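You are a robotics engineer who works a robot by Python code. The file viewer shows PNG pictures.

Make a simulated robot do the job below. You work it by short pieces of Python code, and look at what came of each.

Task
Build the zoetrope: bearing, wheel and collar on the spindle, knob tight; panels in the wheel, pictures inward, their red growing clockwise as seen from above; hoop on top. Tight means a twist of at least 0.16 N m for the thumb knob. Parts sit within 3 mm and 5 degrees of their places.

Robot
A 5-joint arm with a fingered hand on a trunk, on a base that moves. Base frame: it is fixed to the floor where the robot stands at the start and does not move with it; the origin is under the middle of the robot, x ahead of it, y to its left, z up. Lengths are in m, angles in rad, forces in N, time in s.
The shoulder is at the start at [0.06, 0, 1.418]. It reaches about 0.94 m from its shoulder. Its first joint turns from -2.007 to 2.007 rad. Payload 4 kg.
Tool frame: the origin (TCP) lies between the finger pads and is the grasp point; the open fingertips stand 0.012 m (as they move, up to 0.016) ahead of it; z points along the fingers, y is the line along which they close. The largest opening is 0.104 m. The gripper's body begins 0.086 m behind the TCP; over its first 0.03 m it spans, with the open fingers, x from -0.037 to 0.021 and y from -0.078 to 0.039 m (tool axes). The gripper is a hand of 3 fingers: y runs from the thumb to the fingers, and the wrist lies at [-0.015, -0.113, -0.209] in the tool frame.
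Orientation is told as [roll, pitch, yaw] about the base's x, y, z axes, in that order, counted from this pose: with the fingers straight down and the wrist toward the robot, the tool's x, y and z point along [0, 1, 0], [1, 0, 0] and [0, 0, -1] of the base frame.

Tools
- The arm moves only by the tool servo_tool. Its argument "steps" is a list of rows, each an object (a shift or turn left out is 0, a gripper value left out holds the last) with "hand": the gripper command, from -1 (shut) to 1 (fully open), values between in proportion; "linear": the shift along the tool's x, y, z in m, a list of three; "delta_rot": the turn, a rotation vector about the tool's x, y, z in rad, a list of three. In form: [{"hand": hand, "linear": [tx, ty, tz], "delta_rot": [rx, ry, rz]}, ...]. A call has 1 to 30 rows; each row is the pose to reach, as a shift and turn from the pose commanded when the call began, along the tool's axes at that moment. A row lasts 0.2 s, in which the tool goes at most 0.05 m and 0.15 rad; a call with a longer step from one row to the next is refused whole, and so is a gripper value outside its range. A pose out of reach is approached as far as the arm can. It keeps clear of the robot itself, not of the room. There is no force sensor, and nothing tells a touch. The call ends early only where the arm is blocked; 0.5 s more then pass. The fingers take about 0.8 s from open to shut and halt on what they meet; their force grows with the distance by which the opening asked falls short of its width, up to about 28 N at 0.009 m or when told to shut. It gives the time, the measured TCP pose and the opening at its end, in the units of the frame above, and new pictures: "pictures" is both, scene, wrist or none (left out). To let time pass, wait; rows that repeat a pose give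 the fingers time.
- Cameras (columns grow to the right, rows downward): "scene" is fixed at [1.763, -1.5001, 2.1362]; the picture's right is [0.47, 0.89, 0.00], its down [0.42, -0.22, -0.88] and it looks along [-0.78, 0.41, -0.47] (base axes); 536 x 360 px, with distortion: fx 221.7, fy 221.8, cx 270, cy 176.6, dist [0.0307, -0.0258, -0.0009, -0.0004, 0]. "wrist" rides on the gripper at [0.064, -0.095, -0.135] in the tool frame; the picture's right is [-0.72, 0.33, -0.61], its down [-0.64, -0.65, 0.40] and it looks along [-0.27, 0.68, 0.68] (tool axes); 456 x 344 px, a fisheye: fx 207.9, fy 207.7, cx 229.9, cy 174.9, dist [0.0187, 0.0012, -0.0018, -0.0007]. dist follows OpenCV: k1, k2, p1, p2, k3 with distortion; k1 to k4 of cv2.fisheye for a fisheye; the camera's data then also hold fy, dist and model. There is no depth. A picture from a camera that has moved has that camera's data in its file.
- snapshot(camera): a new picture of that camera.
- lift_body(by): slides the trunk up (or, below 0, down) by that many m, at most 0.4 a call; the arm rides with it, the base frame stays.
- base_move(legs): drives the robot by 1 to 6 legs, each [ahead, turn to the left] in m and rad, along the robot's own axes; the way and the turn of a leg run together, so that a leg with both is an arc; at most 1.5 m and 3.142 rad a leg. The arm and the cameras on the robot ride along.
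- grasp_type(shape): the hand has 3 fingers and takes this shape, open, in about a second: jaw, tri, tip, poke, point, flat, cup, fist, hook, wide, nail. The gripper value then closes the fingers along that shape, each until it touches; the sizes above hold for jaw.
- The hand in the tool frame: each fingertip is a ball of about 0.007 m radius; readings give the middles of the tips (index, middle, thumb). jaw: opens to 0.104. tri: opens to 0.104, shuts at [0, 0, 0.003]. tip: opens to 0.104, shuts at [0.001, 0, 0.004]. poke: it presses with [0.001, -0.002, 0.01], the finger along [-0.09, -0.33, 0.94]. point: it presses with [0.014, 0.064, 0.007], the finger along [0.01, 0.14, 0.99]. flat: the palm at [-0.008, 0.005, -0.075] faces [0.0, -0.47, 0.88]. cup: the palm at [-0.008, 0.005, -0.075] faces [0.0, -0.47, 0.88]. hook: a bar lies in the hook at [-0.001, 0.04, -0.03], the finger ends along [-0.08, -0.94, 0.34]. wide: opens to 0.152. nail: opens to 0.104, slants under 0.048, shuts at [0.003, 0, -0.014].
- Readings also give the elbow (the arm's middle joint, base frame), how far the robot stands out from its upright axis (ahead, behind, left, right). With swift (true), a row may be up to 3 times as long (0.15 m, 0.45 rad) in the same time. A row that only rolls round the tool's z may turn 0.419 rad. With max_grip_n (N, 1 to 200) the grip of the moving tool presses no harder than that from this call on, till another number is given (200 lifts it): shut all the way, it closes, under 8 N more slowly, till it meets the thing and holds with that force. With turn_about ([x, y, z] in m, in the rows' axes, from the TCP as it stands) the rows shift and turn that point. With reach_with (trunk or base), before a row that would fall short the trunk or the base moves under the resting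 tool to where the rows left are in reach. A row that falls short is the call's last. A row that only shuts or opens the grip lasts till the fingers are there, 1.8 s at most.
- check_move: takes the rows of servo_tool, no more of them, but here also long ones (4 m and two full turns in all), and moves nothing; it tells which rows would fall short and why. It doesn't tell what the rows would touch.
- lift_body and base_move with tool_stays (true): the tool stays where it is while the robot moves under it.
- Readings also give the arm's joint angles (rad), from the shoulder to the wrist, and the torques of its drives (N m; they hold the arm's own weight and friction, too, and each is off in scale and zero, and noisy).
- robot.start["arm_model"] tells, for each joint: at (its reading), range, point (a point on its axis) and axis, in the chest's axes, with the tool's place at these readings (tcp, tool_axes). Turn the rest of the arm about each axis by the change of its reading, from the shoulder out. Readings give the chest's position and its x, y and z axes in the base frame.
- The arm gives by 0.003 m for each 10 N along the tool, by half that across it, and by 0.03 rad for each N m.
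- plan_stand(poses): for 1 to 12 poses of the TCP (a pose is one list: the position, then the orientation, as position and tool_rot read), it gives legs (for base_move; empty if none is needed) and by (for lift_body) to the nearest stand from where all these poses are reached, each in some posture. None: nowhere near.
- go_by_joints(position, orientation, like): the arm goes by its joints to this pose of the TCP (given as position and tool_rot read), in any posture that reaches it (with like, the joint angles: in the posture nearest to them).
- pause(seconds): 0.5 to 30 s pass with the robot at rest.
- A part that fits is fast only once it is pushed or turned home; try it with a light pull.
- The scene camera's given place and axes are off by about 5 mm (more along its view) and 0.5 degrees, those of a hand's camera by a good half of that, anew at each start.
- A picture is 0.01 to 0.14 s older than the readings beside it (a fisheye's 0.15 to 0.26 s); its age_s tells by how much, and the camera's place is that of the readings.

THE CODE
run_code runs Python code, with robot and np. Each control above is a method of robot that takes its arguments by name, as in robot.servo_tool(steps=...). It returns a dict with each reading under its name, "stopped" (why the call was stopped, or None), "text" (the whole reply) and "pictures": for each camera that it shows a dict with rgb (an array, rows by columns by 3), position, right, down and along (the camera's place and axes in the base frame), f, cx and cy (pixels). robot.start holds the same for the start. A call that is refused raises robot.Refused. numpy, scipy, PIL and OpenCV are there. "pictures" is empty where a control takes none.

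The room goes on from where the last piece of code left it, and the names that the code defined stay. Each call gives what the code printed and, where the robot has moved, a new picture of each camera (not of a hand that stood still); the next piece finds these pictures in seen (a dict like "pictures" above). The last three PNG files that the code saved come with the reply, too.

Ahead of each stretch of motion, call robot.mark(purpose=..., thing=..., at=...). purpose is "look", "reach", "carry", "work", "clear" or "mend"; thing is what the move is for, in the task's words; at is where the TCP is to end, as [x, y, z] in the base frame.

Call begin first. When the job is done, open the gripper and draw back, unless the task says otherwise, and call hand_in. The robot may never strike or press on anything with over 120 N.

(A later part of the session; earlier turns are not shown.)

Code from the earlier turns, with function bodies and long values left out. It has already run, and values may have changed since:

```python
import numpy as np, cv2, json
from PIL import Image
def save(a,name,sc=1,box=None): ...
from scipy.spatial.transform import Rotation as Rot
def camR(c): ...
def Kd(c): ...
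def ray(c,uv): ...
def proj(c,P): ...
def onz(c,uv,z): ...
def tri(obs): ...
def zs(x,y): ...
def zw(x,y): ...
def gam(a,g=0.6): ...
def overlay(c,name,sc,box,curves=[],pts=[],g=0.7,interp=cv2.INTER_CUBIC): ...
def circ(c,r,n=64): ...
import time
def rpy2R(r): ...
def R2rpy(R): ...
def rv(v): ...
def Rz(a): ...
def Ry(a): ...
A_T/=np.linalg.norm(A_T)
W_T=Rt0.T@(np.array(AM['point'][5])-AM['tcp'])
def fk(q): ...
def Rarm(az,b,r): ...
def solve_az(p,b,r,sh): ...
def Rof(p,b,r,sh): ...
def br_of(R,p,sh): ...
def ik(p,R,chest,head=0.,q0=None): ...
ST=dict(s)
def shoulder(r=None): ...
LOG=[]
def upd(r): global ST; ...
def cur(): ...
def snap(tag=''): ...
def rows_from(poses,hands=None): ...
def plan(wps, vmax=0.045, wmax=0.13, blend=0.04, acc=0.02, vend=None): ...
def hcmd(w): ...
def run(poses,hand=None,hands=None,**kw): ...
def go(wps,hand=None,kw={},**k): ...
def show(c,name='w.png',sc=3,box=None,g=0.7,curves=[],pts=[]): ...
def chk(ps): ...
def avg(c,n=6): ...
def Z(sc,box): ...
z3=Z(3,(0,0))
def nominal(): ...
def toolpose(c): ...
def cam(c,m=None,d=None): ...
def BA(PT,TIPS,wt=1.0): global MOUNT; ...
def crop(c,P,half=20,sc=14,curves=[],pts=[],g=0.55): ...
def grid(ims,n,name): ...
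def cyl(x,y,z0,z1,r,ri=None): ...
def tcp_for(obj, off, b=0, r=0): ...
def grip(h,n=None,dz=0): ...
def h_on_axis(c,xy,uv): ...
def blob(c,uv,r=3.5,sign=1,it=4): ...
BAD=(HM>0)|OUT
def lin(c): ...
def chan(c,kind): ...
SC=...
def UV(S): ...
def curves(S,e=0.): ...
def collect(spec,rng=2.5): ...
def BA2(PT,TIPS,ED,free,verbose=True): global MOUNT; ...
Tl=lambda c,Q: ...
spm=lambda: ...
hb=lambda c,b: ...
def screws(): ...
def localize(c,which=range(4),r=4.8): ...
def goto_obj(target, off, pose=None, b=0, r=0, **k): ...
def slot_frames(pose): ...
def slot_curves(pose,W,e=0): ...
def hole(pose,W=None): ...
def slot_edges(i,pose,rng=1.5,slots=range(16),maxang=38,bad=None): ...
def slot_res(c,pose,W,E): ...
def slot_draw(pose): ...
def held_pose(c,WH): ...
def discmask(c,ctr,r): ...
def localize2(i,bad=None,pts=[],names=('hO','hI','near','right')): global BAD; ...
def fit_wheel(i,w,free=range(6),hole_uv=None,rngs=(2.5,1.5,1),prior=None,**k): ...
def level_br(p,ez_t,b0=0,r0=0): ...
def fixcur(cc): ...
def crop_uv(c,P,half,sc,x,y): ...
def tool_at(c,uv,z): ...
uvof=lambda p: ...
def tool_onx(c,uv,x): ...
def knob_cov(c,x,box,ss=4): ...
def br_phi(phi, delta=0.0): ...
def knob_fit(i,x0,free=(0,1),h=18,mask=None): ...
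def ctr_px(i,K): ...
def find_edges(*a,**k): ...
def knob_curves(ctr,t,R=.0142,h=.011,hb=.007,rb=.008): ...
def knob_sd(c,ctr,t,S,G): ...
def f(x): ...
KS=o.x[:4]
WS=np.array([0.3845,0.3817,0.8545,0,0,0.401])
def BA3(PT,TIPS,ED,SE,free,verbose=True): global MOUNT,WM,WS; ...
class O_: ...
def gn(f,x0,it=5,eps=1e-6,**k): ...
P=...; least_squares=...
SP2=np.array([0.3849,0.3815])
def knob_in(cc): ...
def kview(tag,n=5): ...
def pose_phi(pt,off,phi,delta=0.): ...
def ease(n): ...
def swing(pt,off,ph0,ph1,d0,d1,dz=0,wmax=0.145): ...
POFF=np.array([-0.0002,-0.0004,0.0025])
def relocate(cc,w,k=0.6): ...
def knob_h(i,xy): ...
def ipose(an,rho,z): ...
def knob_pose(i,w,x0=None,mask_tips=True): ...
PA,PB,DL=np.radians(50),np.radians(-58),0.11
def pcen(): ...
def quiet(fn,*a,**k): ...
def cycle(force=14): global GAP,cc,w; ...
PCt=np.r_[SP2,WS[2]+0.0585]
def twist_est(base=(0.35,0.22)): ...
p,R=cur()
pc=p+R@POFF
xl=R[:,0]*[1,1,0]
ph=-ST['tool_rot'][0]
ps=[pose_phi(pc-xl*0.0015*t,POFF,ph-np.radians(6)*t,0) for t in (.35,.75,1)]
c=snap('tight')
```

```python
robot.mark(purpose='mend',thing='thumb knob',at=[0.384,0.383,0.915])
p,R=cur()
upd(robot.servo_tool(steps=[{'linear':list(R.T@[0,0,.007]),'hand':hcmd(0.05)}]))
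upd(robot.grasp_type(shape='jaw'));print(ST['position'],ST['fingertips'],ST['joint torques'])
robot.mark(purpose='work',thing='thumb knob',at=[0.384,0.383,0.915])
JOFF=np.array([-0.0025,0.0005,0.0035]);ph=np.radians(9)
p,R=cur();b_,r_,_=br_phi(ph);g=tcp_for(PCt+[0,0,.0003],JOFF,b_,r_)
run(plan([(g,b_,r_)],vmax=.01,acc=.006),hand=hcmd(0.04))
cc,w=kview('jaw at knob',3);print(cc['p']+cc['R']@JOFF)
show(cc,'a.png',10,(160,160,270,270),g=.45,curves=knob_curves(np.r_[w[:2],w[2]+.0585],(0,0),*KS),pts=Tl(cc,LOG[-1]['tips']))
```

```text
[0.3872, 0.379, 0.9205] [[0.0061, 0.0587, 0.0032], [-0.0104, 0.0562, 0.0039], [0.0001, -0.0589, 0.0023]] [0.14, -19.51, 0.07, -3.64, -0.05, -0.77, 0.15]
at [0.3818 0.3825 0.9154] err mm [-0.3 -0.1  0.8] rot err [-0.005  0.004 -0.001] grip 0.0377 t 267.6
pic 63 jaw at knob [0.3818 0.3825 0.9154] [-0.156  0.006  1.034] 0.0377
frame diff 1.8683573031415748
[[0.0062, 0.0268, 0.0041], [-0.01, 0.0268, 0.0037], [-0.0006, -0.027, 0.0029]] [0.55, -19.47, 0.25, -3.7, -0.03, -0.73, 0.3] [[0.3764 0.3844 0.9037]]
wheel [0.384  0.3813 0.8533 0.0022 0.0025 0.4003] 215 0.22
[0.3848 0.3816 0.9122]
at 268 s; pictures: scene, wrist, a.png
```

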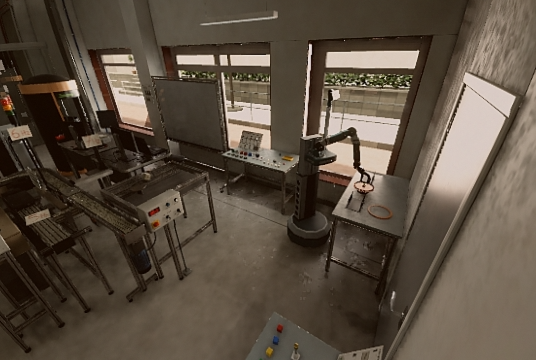

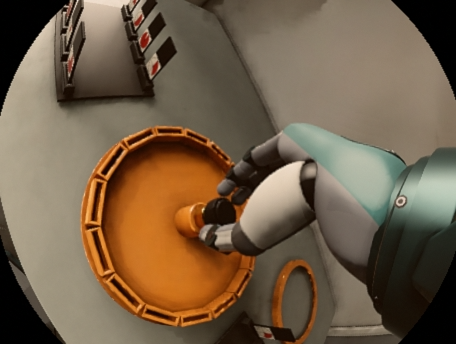

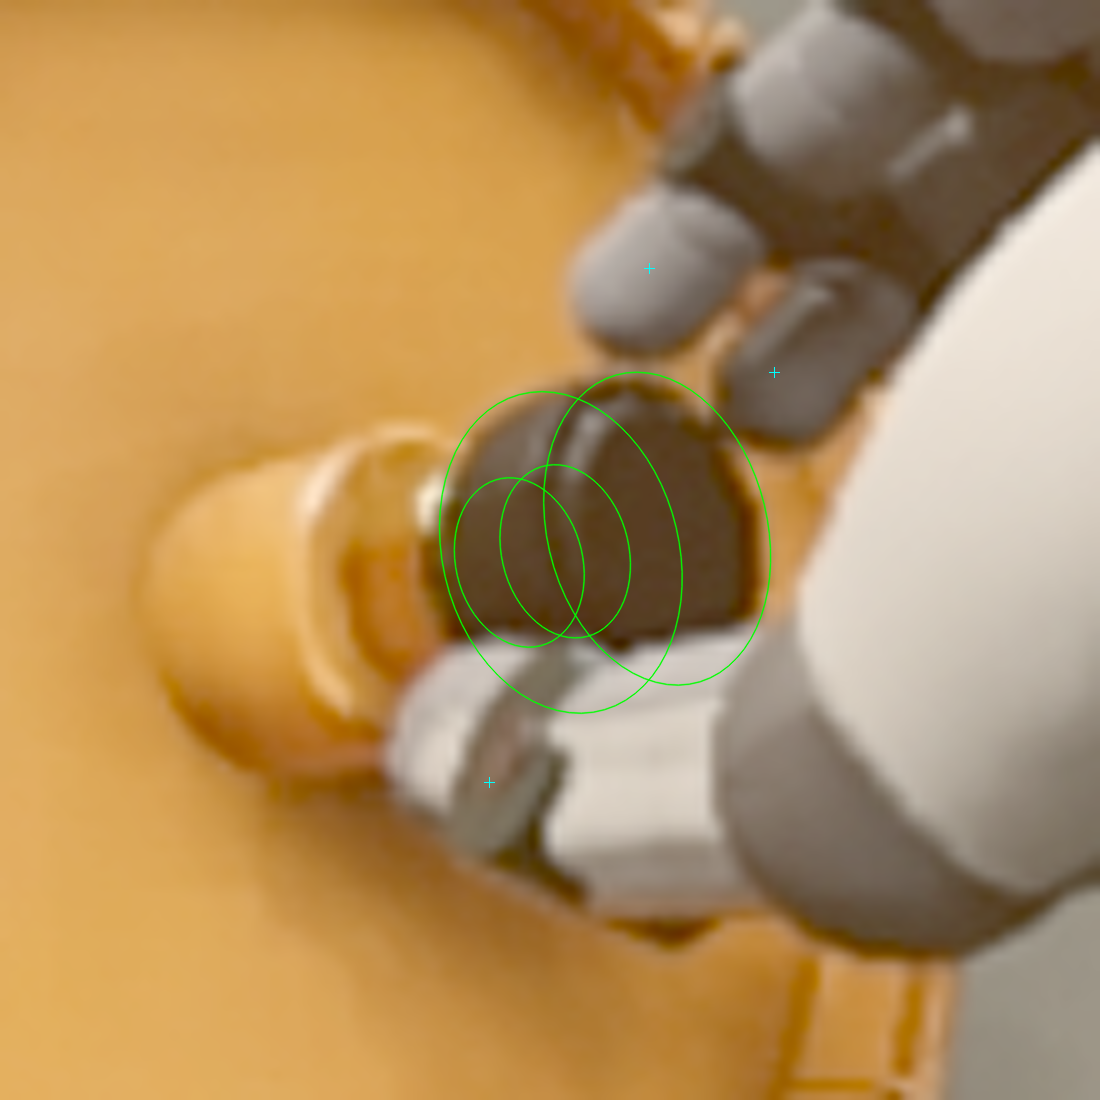

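```python
fixcur(cc);pc=np.r_[w[:2],w[2]+.0575];g0=pose_phi(pc,JOFF,ph,0)
run([g0,g0],hands=[hcmd(.034),-1],max_grip_n=24);twist_est()
for a,b_ in((9,1),(1,-6)):
    ST['position']=list(pose_phi(pc,JOFF,np.radians(a),0)[0])
    run([pose_phi(pc,JOFF,np.radians(a+(b_-a)*t),0) for t in(.3,.7,1)]);twist_est()
    if ST['joint torques'][6]>0.55: break
```

```text
at [0.3809 0.382  0.9129] err mm [-0.3 -0.4 -1. ] rot err [ 0.002 -0.002  0.003] grip 0.0246 t 269.1
side force 0.7 N, twist 0.03 N m [0.76, -19.64, 0.46, -4.3, 0.03, -1.04, 0.22] [[0.0053, 0.018, 0.003], [-0.0122, 0.0188, 0.0036], [0.0011, -0.0182, 0.0027]]
at [0.3815 0.3847 0.9142] err mm [-0.3  2.1 -0.1] rot err [-0.003  0.     0.004] grip 0.0221 t 270.2
side force 5.7 N, twist 0.11 N m [3.38, -20.19, 0.22, -5.06, -0.01, -1.02, 0.11] [[0.0058, 0.0154, 0.0028], [-0.0112, 0.0187, 0.0029], [-0.0027, -0.0178, 0.0019]]
at [0.3809 0.3858 0.9147] err mm [-1.4  3.1  0.1] rot err [ 0.    -0.005  0.01 ] grip 0.0208 t 271.1
side force 9.0 N, twist 0.52 N m [5.49, -20.01, 0.49, -3.92, 0.01, -0.82, 0.32] [[0.0061, 0.0148, 0.003], [-0.0107, 0.0205, 0.0035], [-0.0034, -0.0179, 0.0026]]
at 271 s; pictures: scene, wrist
```

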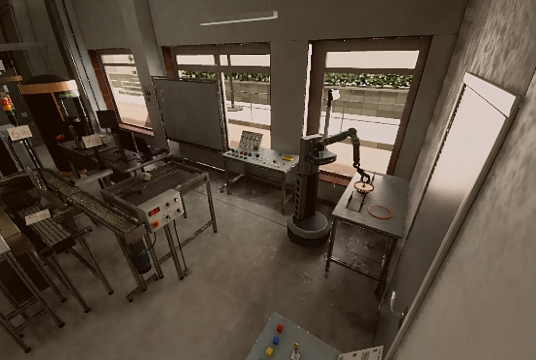

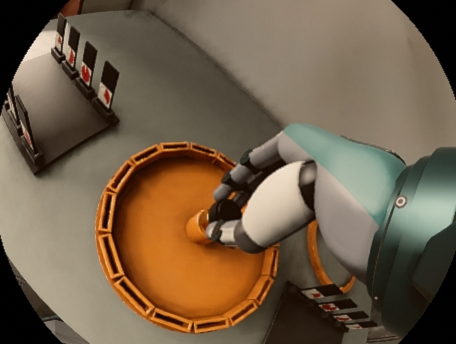

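```python
robot.mark(purpose='clear',thing='thumb knob',at=[0.385,0.38,0.95])
upd(robot.servo_tool(steps=[{'hand':hcmd(0.044)}]));p,R=cur()
run(plan([(p+[0,0,0.03],0,0),(p+[0.005,-0.012,0.045],0,0)],blend=.015))
cc,w=kview('after knob',4)
U,V=UV(SC);print([uvof(P[k]) for k in('rear R pic TR','rear R pic TL','rear R pic BR','rear R pic BL','rear L pic TL','rear L pic BR','rear L pic TR','front R top R','rear R top R','rear R top L','rear L top L','plate corner','plate far L','rack2 corner')],uvof([*SP2,0]))
```

```text
at [0.3884 0.369  0.9614] err mm [ 1.1 -0.4  2.1] rot err [ 0.004 -0.    -0.001] grip 0.0436 t 273.9
pic 64 after knob [0.3884 0.369  0.9614] [ 0.003 -0.003  0.783] 0.0436
frame diff 2.8431337549299607
[[0.0057, 0.0285, 0.0041], [-0.0104, 0.0291, 0.0041], [-0.0006, -0.0295, 0.003]] [0.44, -18.03, 0.32, -4.47, 0.02, -0.59, 0.25] [[0.3825 0.3739 0.9502]]
wheel [0.3861 0.3811 0.8533 0.0022 0.0025 0.4002] 263 0.23
[array([ 0.573 , -0.2658,  0.8583]), array([ 0.5733, -0.2358,  0.8575]), array([ 0.5719, -0.2655,  0.8289]), array([ 0.572 , -0.2357,  0.8294]), array([ 0.5734, -0.0679,  0.8561]), array([ 0.5721, -0.0982,  0.8296]), array([ 0.5723, -0.0977,  0.8595]), array([ 0.4549, -0.2651,  0.8927]), array([ 0.5753, -0.2655,  0.8914]), array([ 0.5754, -0.2363,  0.8913]), array([ 0.5759, -0.0675,  0.8917]), array([ 0.4412, -0.2791,  0.8037]), array([ 0.5883, -0.0539,  0.8036]), array([0.5907, 0.3244, 0.8   ])] [0.5251 0.1339 0.    ]
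at 274 s; pictures: scene, wrist
```

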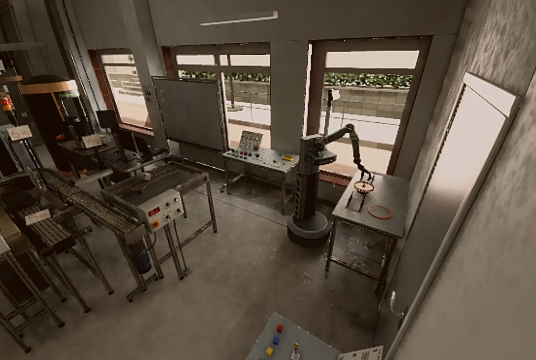

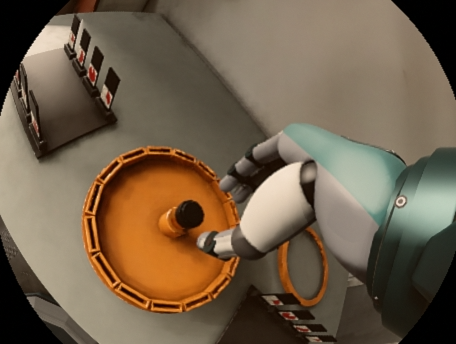

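```python
EZ=np.array([0,0,1.])
NAMES=[r_+str(k) for r_ in 'ABCD' for k in range(4)]   # A: rack 1 front, B: rack 1 rear, C: rack 2 front, D: rack 2 rear; 0..3 from right to left
def nomin(nm):
    k=int(nm[1]);u={'A':.4525,'B':.5725,'C':.4525,'D':.5725}[nm[0]];v=(-.2507 if nm[0] in 'AB' else .3505)+.056*k
    return np.r_[U*u+V*v+EZ*.8436,SC['th'],0,0]
PAN={nm:nomin(nm) for nm in NAMES}
def pframe(x):
    # columns: right (as seen facing the picture), back (into the panel), up
    return Rz(x[3])@np.array([[0,-1,0],[1,0,0],[0,0,1.]]).T@rv([x[4],0,0])@rv([0,x[5],0])
def rectify(c,x,half=.021,n=126):
    M=pframe(x);t=np.linspace(-half,half,n);S_,T_=np.meshgrid(t,-t);Q=x[:3]+S_.reshape(-1,1)*M[:,0]+T_.reshape(-1,1)*M[:,2];u=proj(c,Q).astype(np.float32).reshape(n,n,2)
    return cv2.remap(gam(c['rgb'],.75),u[...,0],u[...,1],cv2.INTER_CUBIC)
PH_=.0147
def pcorn(x,s=PH_,t0=-PH_,t1=PH_): M=pframe(x);return np.array([x[:3]+a*M[:,0]+b_*M[:,2] for a,b_ in((-s,t1),(s,t1),(s,t0),(-s,t0))])
def best_views(nm,n=4):
    x=PAN[nm];out=[]
    for i in range(len(LOG)):
        c=cam(LOG[i]);M=pframe(x)
        if (c['position']-x[:3])@M[:,1]>0: continue
        u=proj(c,pcorn(x));ui=np.round(u).astype(int)
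        if (ui[:,0]<0).any() or (ui[:,0]>455).any() or (ui[:,1]<0).any() or (ui[:,1]>343).any() or BAD[ui[:,1],ui[:,0]].any(): continue
        e1=np.linalg.norm(u[0]-u[1]);e2=np.linalg.norm(u[1]-u[2]);a=cv2.contourArea(u.astype(np.float32));out.append((a/max(e1,e2),i))
    out.sort(reverse=True);res=[]
    for a,i in out:
        if all(np.linalg.norm(LOG[i]['position']-LOG[j]['position'])>.02 for _,j in res): res.append((round(a,1),i))
    return res[:n]
ims=[]
for nm in NAMES:
    bv=best_views(nm,5);print(nm,bv)
    for k in range(5):
        a=rectify(cam(LOG[bv[k][1]]),PAN[nm]) if k<len(bv) else np.zeros((126,126,3),np.uint8);cv2.putText(a,nm+(' %d'%bv[k][1] if k<len(bv) else ''),(2,12),0,.45,(0,255,0));ims.append(a)
grid(ims,10,'a.png')
```

```text
A0 [(np.float64(17.7), 1), (np.float64(16.0), 0), (np.float64(1.1), 2)]
A1 [(np.float64(17.6), 0), (np.float64(1.1), 2)]
A2 [(np.float64(1.2), 2)]
A3 []
B0 [(np.float64(28.1), 23), (np.float64(17.8), 22), (np.float64(13.6), 0), (np.float64(9.5), 5), (np.float64(6.5), 2)]
B1 [(np.float64(19.1), 22), (np.float64(6.8), 2), (np.float64(6.6), 4), (np.float64(5.9), 64), (np.float64(5.4), 62)]
B2 [(np.float64(7.3), 64), (np.float64(7.0), 2), (np.float64(6.8), 62), (np.float64(1.9), 3)]
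B3 [(np.float64(10.4), 63), (np.float64(10.2), 21), (np.float64(9.1), 64), (np.float64(8.7), 62), (np.float64(7.2), 2)]
C0 [(np.float64(7.9), 37), (np.float64(7.5), 58), (np.float64(7.2), 61), (np.float64(6.5), 63), (np.float64(5.1), 20)]
C1 [(np.float64(8.2), 0), (np.float64(4.4), 40), (np.float64(3.5), 19), (np.float64(3.3), 25), (np.float64(3.0), 13)]
C2 [(np.float64(5.5), 0), (np.float64(2.5), 25), (np.float64(2.1), 24), (np.float64(1.9), 21), (np.float64(1.8), 10)]
C3 [(np.float64(3.3), 0), (np.float64(1.9), 25), (np.float64(1.6), 24), (np.float64(1.5), 21), (np.float64(1.4), 10)]
D0 [(np.float64(13.1), 63), (np.float64(12.9), 61), (np.float64(12.6), 13), (np.float64(12.3), 35), (np.float64(12.1), 20)]
D1 [(np.float64(10.2), 63), (np.float64(10.1), 61), (np.float64(9.7), 35), (np.float64(9.6), 62), (np.float64(9.6), 13)]
D2 [(np.float64(8.0), 63), (np.float64(8.0), 61), (np.float64(7.8), 35), (np.float64(7.4), 62), (np.float64(7.4), 13)]
D3 [(np.float64(8.7), 0), (np.float64(6.3), 35), (np.float64(6.0), 31), (np.float64(5.9), 39), (np.float64(5.8), 50)]
at 274 s; pictures: a.png
```

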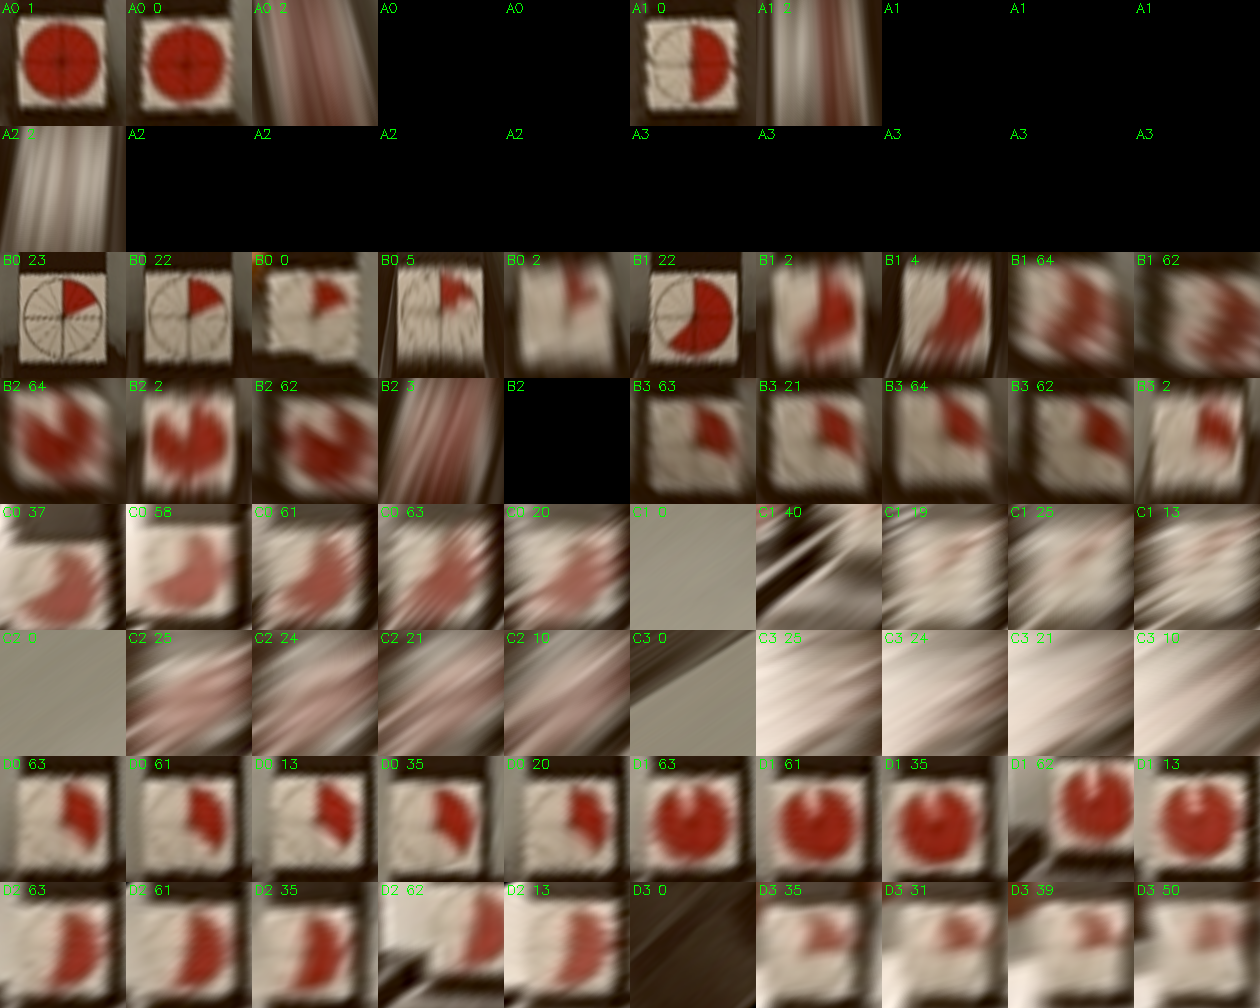

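```python
NUM=dict(A0=16,A1=8,A2=1,A3=7,B0=3,B1=10,B2=14,B3=5,C0=11,C1=2,C2=13,C3=12,D0=6,D1=15,D2=9,D3=4)
def wrap(a): return (a+np.pi)%(2*np.pi)-np.pi
def yaw_of(R): return np.arctan2(R[1,1],R[0,1])
def pick_phi(pt,yaw,sh):
    def f(x): b_,r_,_=br_phi(x[0]);return [wrap(yaw_of(Rof(pt,b_,r_,sh))-yaw)]
    return least_squares(f,[0.1]).x[0]
def place_ang(phi,sh):
    b_,r_,_=br_phi(phi)
    return least_squares(lambda x:[wrap(yaw_of(Rof(np.r_[SP2+.097*np.array([np.cos(x[0]),np.sin(x[0])]),.93],b_,r_,sh))-x[0])],[np.arctan2(*(SP2-sh[:2])[::-1])]).x[0]
def table(names,sh):
    out=[]
    for nm in names:
        pt=np.r_[PAN[nm][:2],.88]+U*.002;ph=pick_phi(pt,SC['th'],sh);n_=place_ang(ph,sh);W=(np.degrees(n_)+(NUM[nm]-1)*22.5)%360
        b_,r_,_=br_phi(ph);g=np.r_[SP2+.097*np.array([np.cos(n_),np.sin(n_)]),.93]
        wr=lambda p:np.linalg.norm(p+Rof(p,b_,r_,sh)@W_T-sh)
        out.append((W,nm,NUM[nm],np.degrees(ph),np.degrees(n_),wr(pt),wr(pt+[0,0,.09]),wr(g)))
    out.sort()
    for k,o in enumerate(out): print('W %6.1f gap %5.1f %s #%2d phi %5.1f slot at %6.1f  wrist dist %.3f %.3f %.3f'%(o[0],(o[0]-out[k-1][0])%360,*o[1:]),'now off %.1f'%((o[4]-np.degrees(0.401)+11.25)%22.5-11.25))
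print(shoulder(),uvof(shoulder()));table(NAMES[:8],shoulder());print()
table(NAMES[8:],np.r_[(U*0.02+V*0.42)[:2],1.29]);print()
table(NAMES,np.r_[(U*-0.04+V*0.134)[:2],1.29])
print('far left corner',uvof(tri([(cam(LOG[10]),z3(620,125)),(cam(LOG[36]),(41,143)),(cam(LOG[64]),(158,15))])[0]))
```

```text
[0.0395 0.0009 1.2865] [ 0.0345 -0.0193  1.2865]
W   59.1 gap  64.0 A0 #16 phi  23.5 slot at   81.6  wrist dist 0.405 0.366 0.491 now off -8.8
W   66.7 gap   7.6 A2 # 1 phi  12.6 slot at   66.7  wrist dist 0.376 0.337 0.511 now off -1.3
W  120.2 gap  53.5 B0 # 3 phi  18.5 slot at   75.2  wrist dist 0.505 0.476 0.501 now off 7.3
W  145.9 gap  25.6 B3 # 5 phi   5.8 slot at   55.9  wrist dist 0.473 0.443 0.518 now off 10.4
W  193.3 gap  47.5 A3 # 7 phi   7.3 slot at   58.3  wrist dist 0.368 0.329 0.517 now off -9.6
W  232.0 gap  38.7 A1 # 8 phi  18.0 slot at   74.5  wrist dist 0.388 0.350 0.502 now off 6.5
W  271.6 gap  39.6 B1 #10 phi  14.2 slot at   69.1  wrist dist 0.491 0.462 0.509 now off 1.1
W  355.1 gap  83.5 B2 #14 phi  10.0 slot at   62.6  wrist dist 0.480 0.451 0.515 now off -5.3

W   26.2 gap  68.4 C1 # 2 phi   2.6 slot at    3.7  wrist dist 0.379 0.340 0.584 now off 3.2
W   57.1 gap  30.9 D3 # 4 phi  -6.0 slot at  -10.4  wrist dist 0.490 0.460 0.579 now off -10.9
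W  121.9 gap  64.8 D0 # 6 phi   6.1 slot at    9.4  wrist dist 0.488 0.459 0.583 now off 9.0
W  176.2 gap  54.2 D2 # 9 phi  -2.0 slot at   -3.8  wrist dist 0.485 0.455 0.583 now off -4.3
W  234.7 gap  58.5 C3 #12 phi  -7.5 slot at  -12.8  wrist dist 0.385 0.345 0.577 now off 9.2
W  236.9 gap   2.2 C0 #11 phi   7.6 slot at   11.9  wrist dist 0.383 0.344 0.582 now off -11.1
W  265.4 gap  28.5 C2 #13 phi  -2.5 slot at   -4.6  wrist dist 0.380 0.340 0.582 now off -5.1
W  317.8 gap  52.5 D1 #15 phi   2.1 slot at    2.8  wrist dist 0.485 0.455 0.584 now off 2.3

W   19.8 gap  28.9 C1 # 2 phi -21.2 slot at   -2.7  wrist dist 0.477 0.442 0.535 now off -3.2
W   51.8 gap  32.0 A0 #16 phi  33.8 slot at   74.3  wrist dist 0.525 0.493 0.517 now off 6.4
W   60.3 gap   8.5 D3 # 4 phi -25.1 slot at   -7.2  wrist dist 0.618 0.591 0.525 now off -7.7
W   63.9 gap   3.6 A2 # 1 phi  23.6 slot at   63.9  wrist dist 0.481 0.449 0.540 now off -4.0
W  112.8 gap  48.9 B0 # 3 phi  27.1 slot at   67.8  wrist dist 0.624 0.599 0.532 now off -0.1
W  120.3 gap   7.4 D0 # 6 phi -13.3 slot at    7.8  wrist dist 0.565 0.538 0.552 now off 7.3
W  143.1 gap  22.9 B3 # 5 phi  15.3 slot at   53.1  wrist dist 0.569 0.543 0.557 now off 7.7
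W  177.4 gap  34.3 D2 # 9 phi -21.1 slot at   -2.6  wrist dist 0.597 0.570 0.535 now off -3.0
W  193.0 gap  15.5 A3 # 7 phi  18.9 slot at   58.0  wrist dist 0.463 0.431 0.550 now off -10.0
W  226.9 gap  33.9 A1 # 8 phi  28.6 slot at   69.4  wrist dist 0.502 0.469 0.529 now off 1.4
W  228.5 gap   1.6 C0 #11 phi -16.4 slot at    3.5  wrist dist 0.460 0.425 0.545 now off 3.0
W  234.1 gap   5.6 C3 #12 phi -31.3 slot at  -13.4  wrist dist 0.521 0.486 0.511 now off 8.6
W  261.7 gap  27.6 C2 #13 phi -26.1 slot at   -8.3  wrist dist 0.497 0.463 0.523 now off -8.8
W  265.8 gap   4.1 B1 #10 phi  23.1 slot at   63.3  wrist dist 0.603 0.578 0.541 now off -4.7
W  317.4 gap  51.7 D1 #15 phi -17.2 slot at    2.4  wrist dist 0.579 0.552 0.544 now off 2.0
W  350.9 gap  33.4 B2 #14 phi  19.2 slot at   58.4  wrist dist 0.585 0.559 0.550 now off -9.6
far left corner [0.8119 0.5577 0.8775]
at 274 s; pictures: none, as the robot has not moved
```

```python
rows=[]
for i,c in enumerate(LOG):
    if i<1: continue
    pf,Rf=fk(c['q']);p,R=toolpose(c);rows.append(np.r_[i,Rot.from_matrix(R@Rf.T).as_rotvec(),p-pf,Rot.from_matrix(c['R']@Rf.T).as_rotvec()])
rows=np.array(rows)
for nm,sel in(('4-26',(rows[:,0]>=4)&(rows[:,0]<=26)),('31-64',rows[:,0]>=31),('46-59',(rows[:,0]>=46)&(rows[:,0]<=59))):
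    print(nm,'mean',rows[sel,1:].mean(0),'\n  sd',rows[sel,1:].std(0))
print(rows[rows[:,0]>=31][:,:7][[0,5,6,9,10,11,15,29,31,32,33]]);print(ST['chest axes'],ST['chest position'])
```

```text
4-26 mean [-0.0003 -0.0003 -0.0003  0.1298  0.0002  1.2583 -0.0004 -0.001   0.0001] 
  sd [0.0011 0.001  0.0011 0.0007 0.0007 0.0004 0.0014 0.0013 0.0015]
31-64 mean [ 0.      0.0001 -0.0014 -0.0194  0.0002  1.2877 -0.     -0.0001 -0.001 ] 
  sd [0.001  0.0008 0.001  0.0006 0.0007 0.0005 0.0014 0.0012 0.0015]
46-59 mean [ 0.0002  0.0001 -0.0015 -0.0195  0.0003  1.2877  0.      0.0001 -0.0009] 
  sd [0.0009 0.0007 0.001  0.0003 0.0006 0.0005 0.0014 0.0012 0.0013]
[[31.      0.001  -0.0001 -0.0013 -0.0194  0.0008  1.2887]
 [36.     -0.0005  0.0013 -0.0014 -0.0195 -0.0013  1.288 ]
 [37.      0.0006  0.0002 -0.0027 -0.0187  0.0003  1.2874]
 [40.     -0.0004  0.0003 -0.0025 -0.0192  0.0009  1.2863]
 [41.     -0.002   0.002  -0.0021 -0.0194 -0.0013  1.287 ]
 [42.      0.0014 -0.     -0.0004 -0.0191 -0.0004  1.2878]
 [46.     -0.0003 -0.0002 -0.0008 -0.0196 -0.0004  1.2881]
 [60.      0.0017 -0.0014 -0.0009 -0.0195  0.0007  1.2875]
 [62.     -0.0015  0.0006 -0.0015 -0.0181  0.0011  1.2874]
 [63.     -0.0001  0.0007 -0.0018 -0.0195  0.0002  1.2879]
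 [64.      0.0002  0.0006 -0.0011 -0.0183 -0.0002  1.2883]]
[[1.0, -0.0006, -0.0001], [0.0006, 1.0, -0.0003], [0.0001, 0.0003, 1.0]] [-0.0205, 0.0009, 1.2865]
at 274 s; pictures: none, as the robot has not moved
```

```python
CH=dict(p=np.array([-0.0194,0.0002,1.2877]),R=rv([0,0,-0.0013]),n=30)
def fkw(q): pf,Rf=fk(q);return CH['p']+CH['R']@pf,CH['R']@Rf
def blend(L):
    W=np.array([l[0] for l in L]);W=W/W.sum();return sum(w_*l[1] for w_,l in zip(W,L)),Rot.from_matrix([l[2] for l in L]).mean(W).as_matrix()
def upd(r):
    global ST
    ST=dict(ST);ST.update({k:v for k,v in r.items() if k!='pictures'})
    if r.get('stopped'): print('STOPPED',r['stopped'])
    if 'joint angles' in r and 'position' in r:
        p,R=np.array(r['position']),rpy2R(r['tool_rot']);ST['raw']=(p,R);pf,Rf=fkw(r['joint angles'])
        if np.linalg.norm(p-pf)>.004 and CH['n']>0: print('chest moved?',p-pf)
        elif CH['n']>0: p,R=blend([(.6,pf,Rf),(.4,p,R)])
        ST['position']=list(p);ST['tool_rot']=list(R2rpy(R))
    return r
def shoulder(r=None): return CH['p']+CH['R']@[.06,0,0]
def snap(tag='',n=4):
    time.sleep(0.3)
    r=upd(robot.snapshot(camera='wrist'));c=dict(r['pictures']['wrist']);c['p'],c['R']=ST['raw'];c['tag']=tag;c['tips']=np.array(ST['fingertips']);c['q']=ST['joint angles'];c['gw']=ST['grip_width']
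    p,R=toolpose(c);c['tp']=blend([(.5,*fkw(c['q'])),(.5,p,R)]);ST['position']=list(c['tp'][0]);ST['tool_rot']=list(R2rpy(c['tp'][1]))
    LOG.append(c)
    if n>1: quiet(avg,c,n)
    c['i']=len(LOG)-1;return c
GOFF=np.array([-0.001,0,0.0035]);TH=.004;TOP=.048   # TOP: picture centre to the panel's top
GD=.0115
def grip_pt(x): M=pframe(x);return x[:3]+M[:,1]*TH/2+M[:,2]*(TOP-GD)
def pick_pose(nm,dz=0):
    pt=grip_pt(PAN[nm]);ph=pick_phi(pt,SC['th'],shoulder());b_,r_,_=br_phi(ph);return tcp_for(pt+[0,0,dz],GOFF,b_,r_),b_,r_
def body(x,L0=-.0395):
    M=pframe(x);f=pcorn(x,PH_,L0,TOP);return [np.vstack([f,f[:1]]),np.vstack([f,f[:1]])+M[:,1]*TH,np.vstack([pcorn(x),pcorn(x)[:1]])]
OPEN=hcmd(0.022)
nm='B1';g,b_,r_=pick_pose(nm);robot.mark(purpose='reach',thing='panel 10',at=[float(x) for x in g])
ps=plan([(g+[-0.01,0.02,0.075],b_,r_),(g+[0,0,0.032],b_,r_)],blend=.05)
if chk(ps):
    run(ps,hand=OPEN);c=snap('over '+nm);cc=cam(c);print(c['i'],ST['fingertips'])
    show(cc,'a.png',4,(0,100,330,344),curves=sum([body(PAN[k]) for k in NAMES[4:8]],[]))
```

```text
at [0.5879 0.1214 0.9203] err mm [-5.2 -3.3  5. ] rot err [ 0.002 -0.012 -0.003] grip 0.0218 t 276.5
65 [[0.0064, 0.0187, 0.0036], [-0.0107, 0.0181, 0.0044], [-0.0005, -0.019, 0.0031]]
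at 277 s; pictures: scene, wrist, a.png
```

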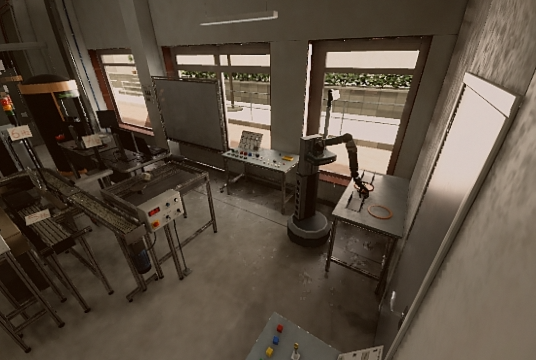

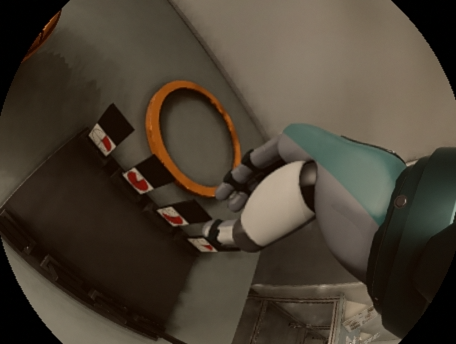

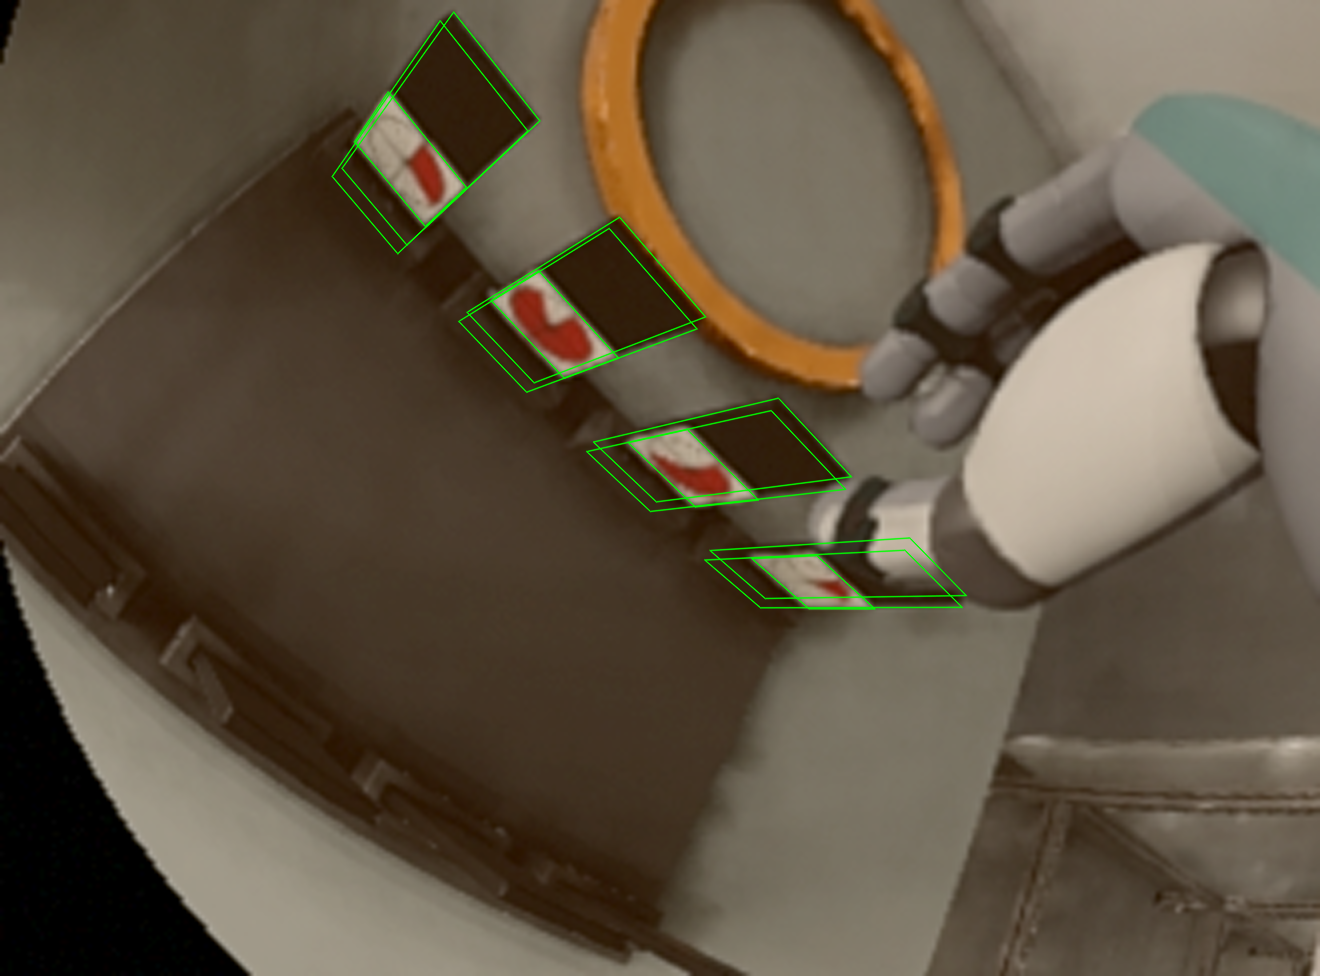

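```python
print(c['tp'][0]-ps[-1][0],Rot.from_matrix(c['tp'][1]@ps[-1][1].T).as_rotvec(),c['q'],ST['joint torques'],ST['chest position'],c['p']-fkw(c['q'])[0])
print(len(ps),[np.round(p_,3) for p_,_ in ps][-4:])
show(cam(LOG[23]),'a.png',12,(75,40,180,160),curves=body(PAN['B0']))
```

```text
[-0.0054 -0.0032  0.005 ] [ 0.0022 -0.0119 -0.0033] [-0.218, 0.955, 0.0, 1.887, 0.0, -0.398, -0.396] [0.23, -20.92, 0.34, -4.52, 0.0, -0.69, 0.19] [-0.0206, 0.0008, 1.2866] [-0.0006  0.0011 -0.0003]
10 [array([0.559, 0.173, 0.958]), array([0.583, 0.142, 0.947]), array([0.591, 0.129, 0.925]), array([0.593, 0.125, 0.915])]
at 277 s; pictures: a.png
```

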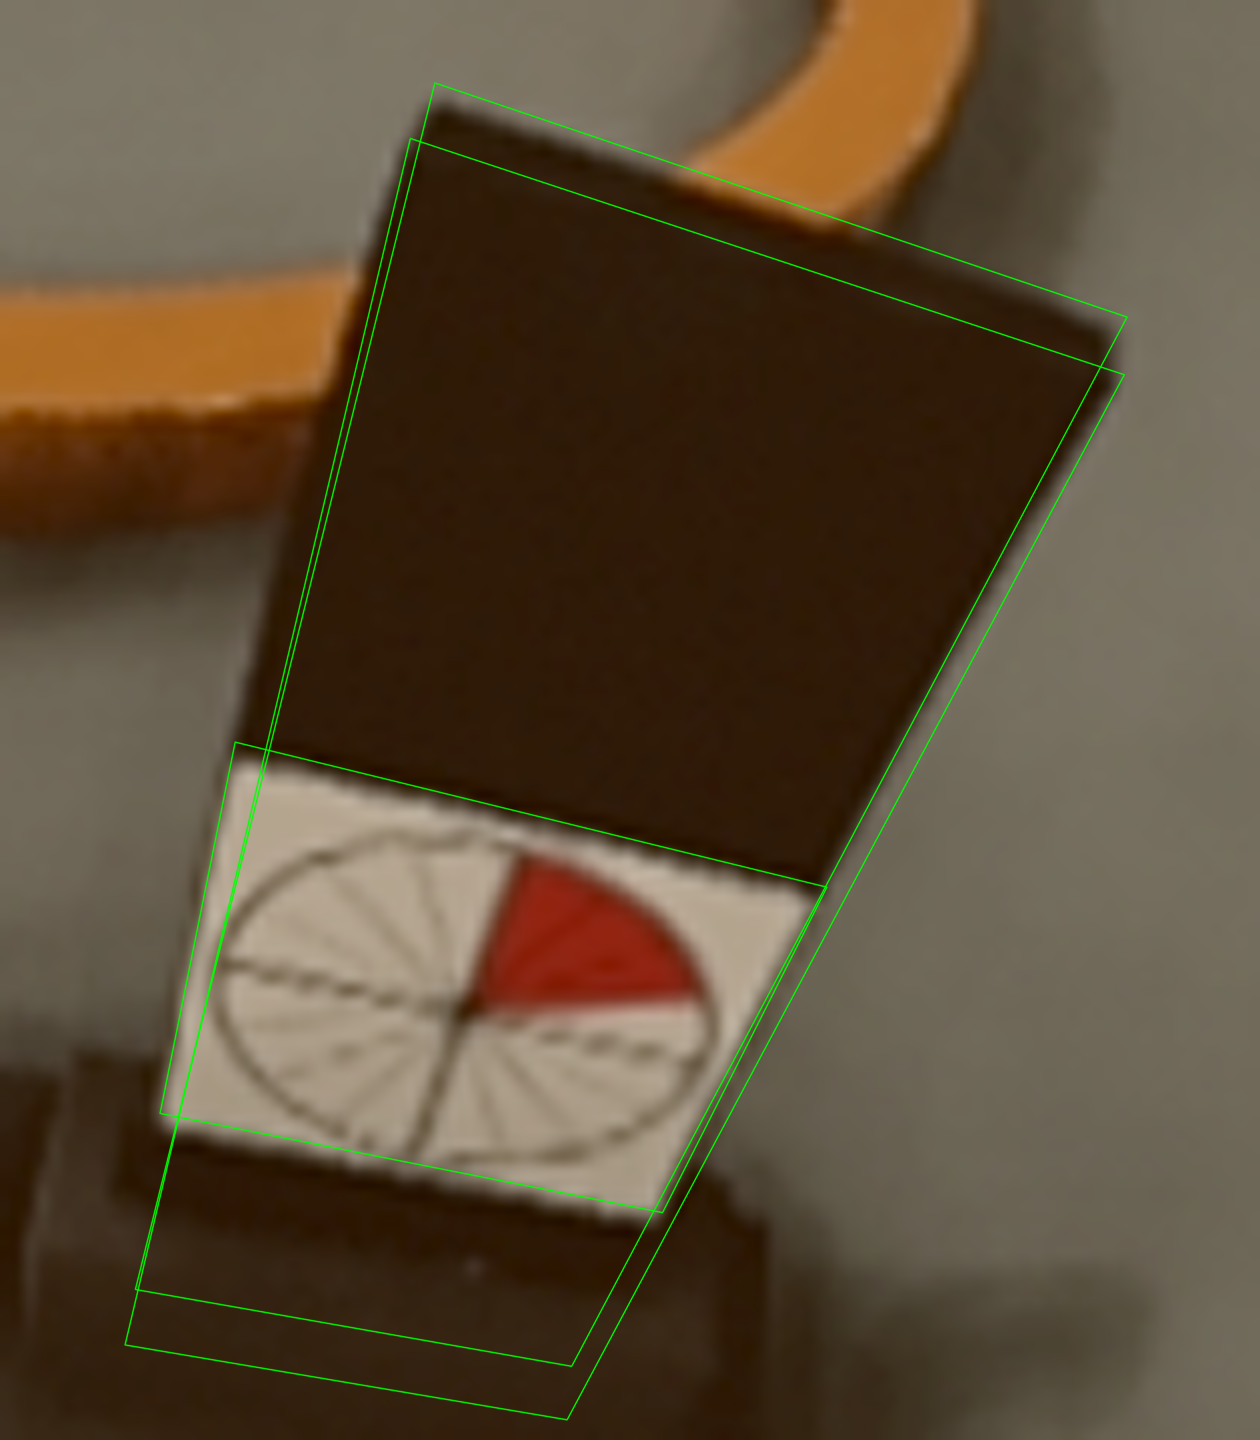

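```python
import re
def ftips(v):
    r=robot.check_move(steps=[{'linear':[float(x) for x in v]}]);t=r['text'];return np.array(json.loads(re.search(r'\(base frame\): (\[\[.*?\]\])',t).group(1)))
def cmd_pose(L=1.5):
    A=[ftips(s_*L*e) for e in np.eye(3) for s_ in(1,-1)]
    R=np.array([(A[2*k]-A[2*k+1]).mean(0)/(2*L) for k in range(3)]).T;R=Rot.from_matrix(R).as_matrix()
    return np.mean(A,(0,1))-R@np.mean(ST['fingertips'],0),R
t0=time.time();print(robot.check_move(steps=[{'linear':[0,0,0]}]))
pc_,Rc_=cmd_pose();p,R=cur();print(pc_-p,Rot.from_matrix(Rc_@R.T).as_rotvec(),br_of(Rc_,pc_,shoulder()),time.time()-t0)
```

```text
{'stopped': None, 'text': 'every row is in reach\nfingertips at the last pose, as now bent (base frame): [[0.6, 0.137, 0.915], [0.608, 0.122, 0.919], [0.571, 0.113, 0.917]]', 'every row is in reach': '', 'fingertips at the last pose, as now bent (base frame)': [[0.6, 0.137, 0.915], [0.608, 0.122, 0.919], [0.571, 0.113, 0.917]], 'pictures': {}}
[-0.001   0.0019 -0.0002] [-0.0168  0.0002 -0.0132] (np.float64(0.23388448078512028), np.float64(-0.04698585665469146), -0.38419326143223803, np.float64(-0.03154248290811329)) 5.9022040367126465
at 277 s; pictures: scene, wrist
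```

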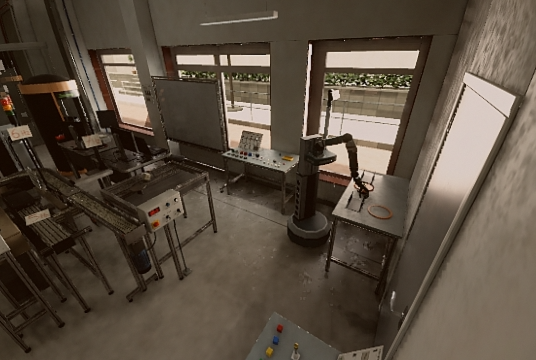

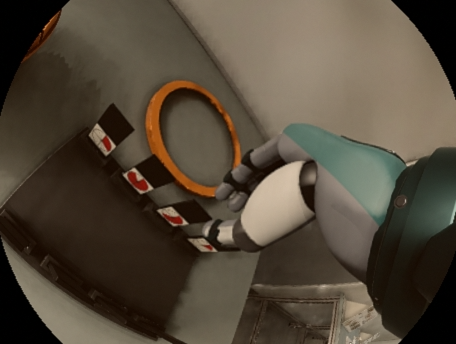

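```python
c=snap('hoverB1');cc=cam(c)
print(ST['position'],ST['tool_rot'],ST['joint angles'],ST['fingertips'],ST['grip_width'])
show(cc,'w.png',3,curves=body(PAN['B1'])+body(PAN['B0'])+body(PAN['B2'])+body(PAN['A1']),pts=list(c['tips']))
S=robot.snapshot(camera='scene')['pictures']['scene'];Image.fromarray(cv2.resize(S['rgb'],None,fx=2.5,fy=2.5,interpolation=cv2.INTER_CUBIC)).save('s.png')
pc_,Rc_=cmd_pose();print(pc_,R2rpy(Rc_),br_of(Rc_,pc_,shoulder()));print(cur()[0],R2rpy(cur()[1]),br_of(cur()[1],cur()[0],shoulder()))
print(pick_pose('B1'))
print(robot.check_move(steps=[{'linear':[0,0,0]}])['text'])
```

```text
[np.float64(0.5876027009087468), np.float64(0.12149405288275528), np.float64(0.920218237386665)] [np.float64(-0.2505328282586913), np.float64(-0.011386927300410798), np.float64(0.5309915043269359)] [-0.218, 0.955, 0.0, 1.887, 0.0, -0.398, -0.396] [[0.0064, 0.0187, 0.0036], [-0.0107, 0.0181, 0.0044], [-0.0005, -0.019, 0.0031]] 0.0218
[0.5866 0.1234 0.92  ] [-0.265  -0.0027  0.5179] (np.float64(0.23388448078512028), np.float64(-0.04698585665469146), -0.38419326143223803, np.float64(-0.03154248290811329))
[0.5876 0.1215 0.9202] [-0.2505 -0.0114  0.531 ] (np.float64(0.21782101453112676), np.float64(-0.051183534314006685), -0.39621003799398824, np.float64(-0.00025743951605115985))
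(array([0.593 , 0.1247, 0.8833]), np.float64(-0.03908668516365532), -0.39590133404774647)
every row is in reach
fingertips at the last pose, as now bent (base frame): [[0.6, 0.137, 0.915], [0.608, 0.122, 0.919], [0.571, 0.113, 0.917]]
at 277 s; pictures: scene, wrist, w.png, s.png
```

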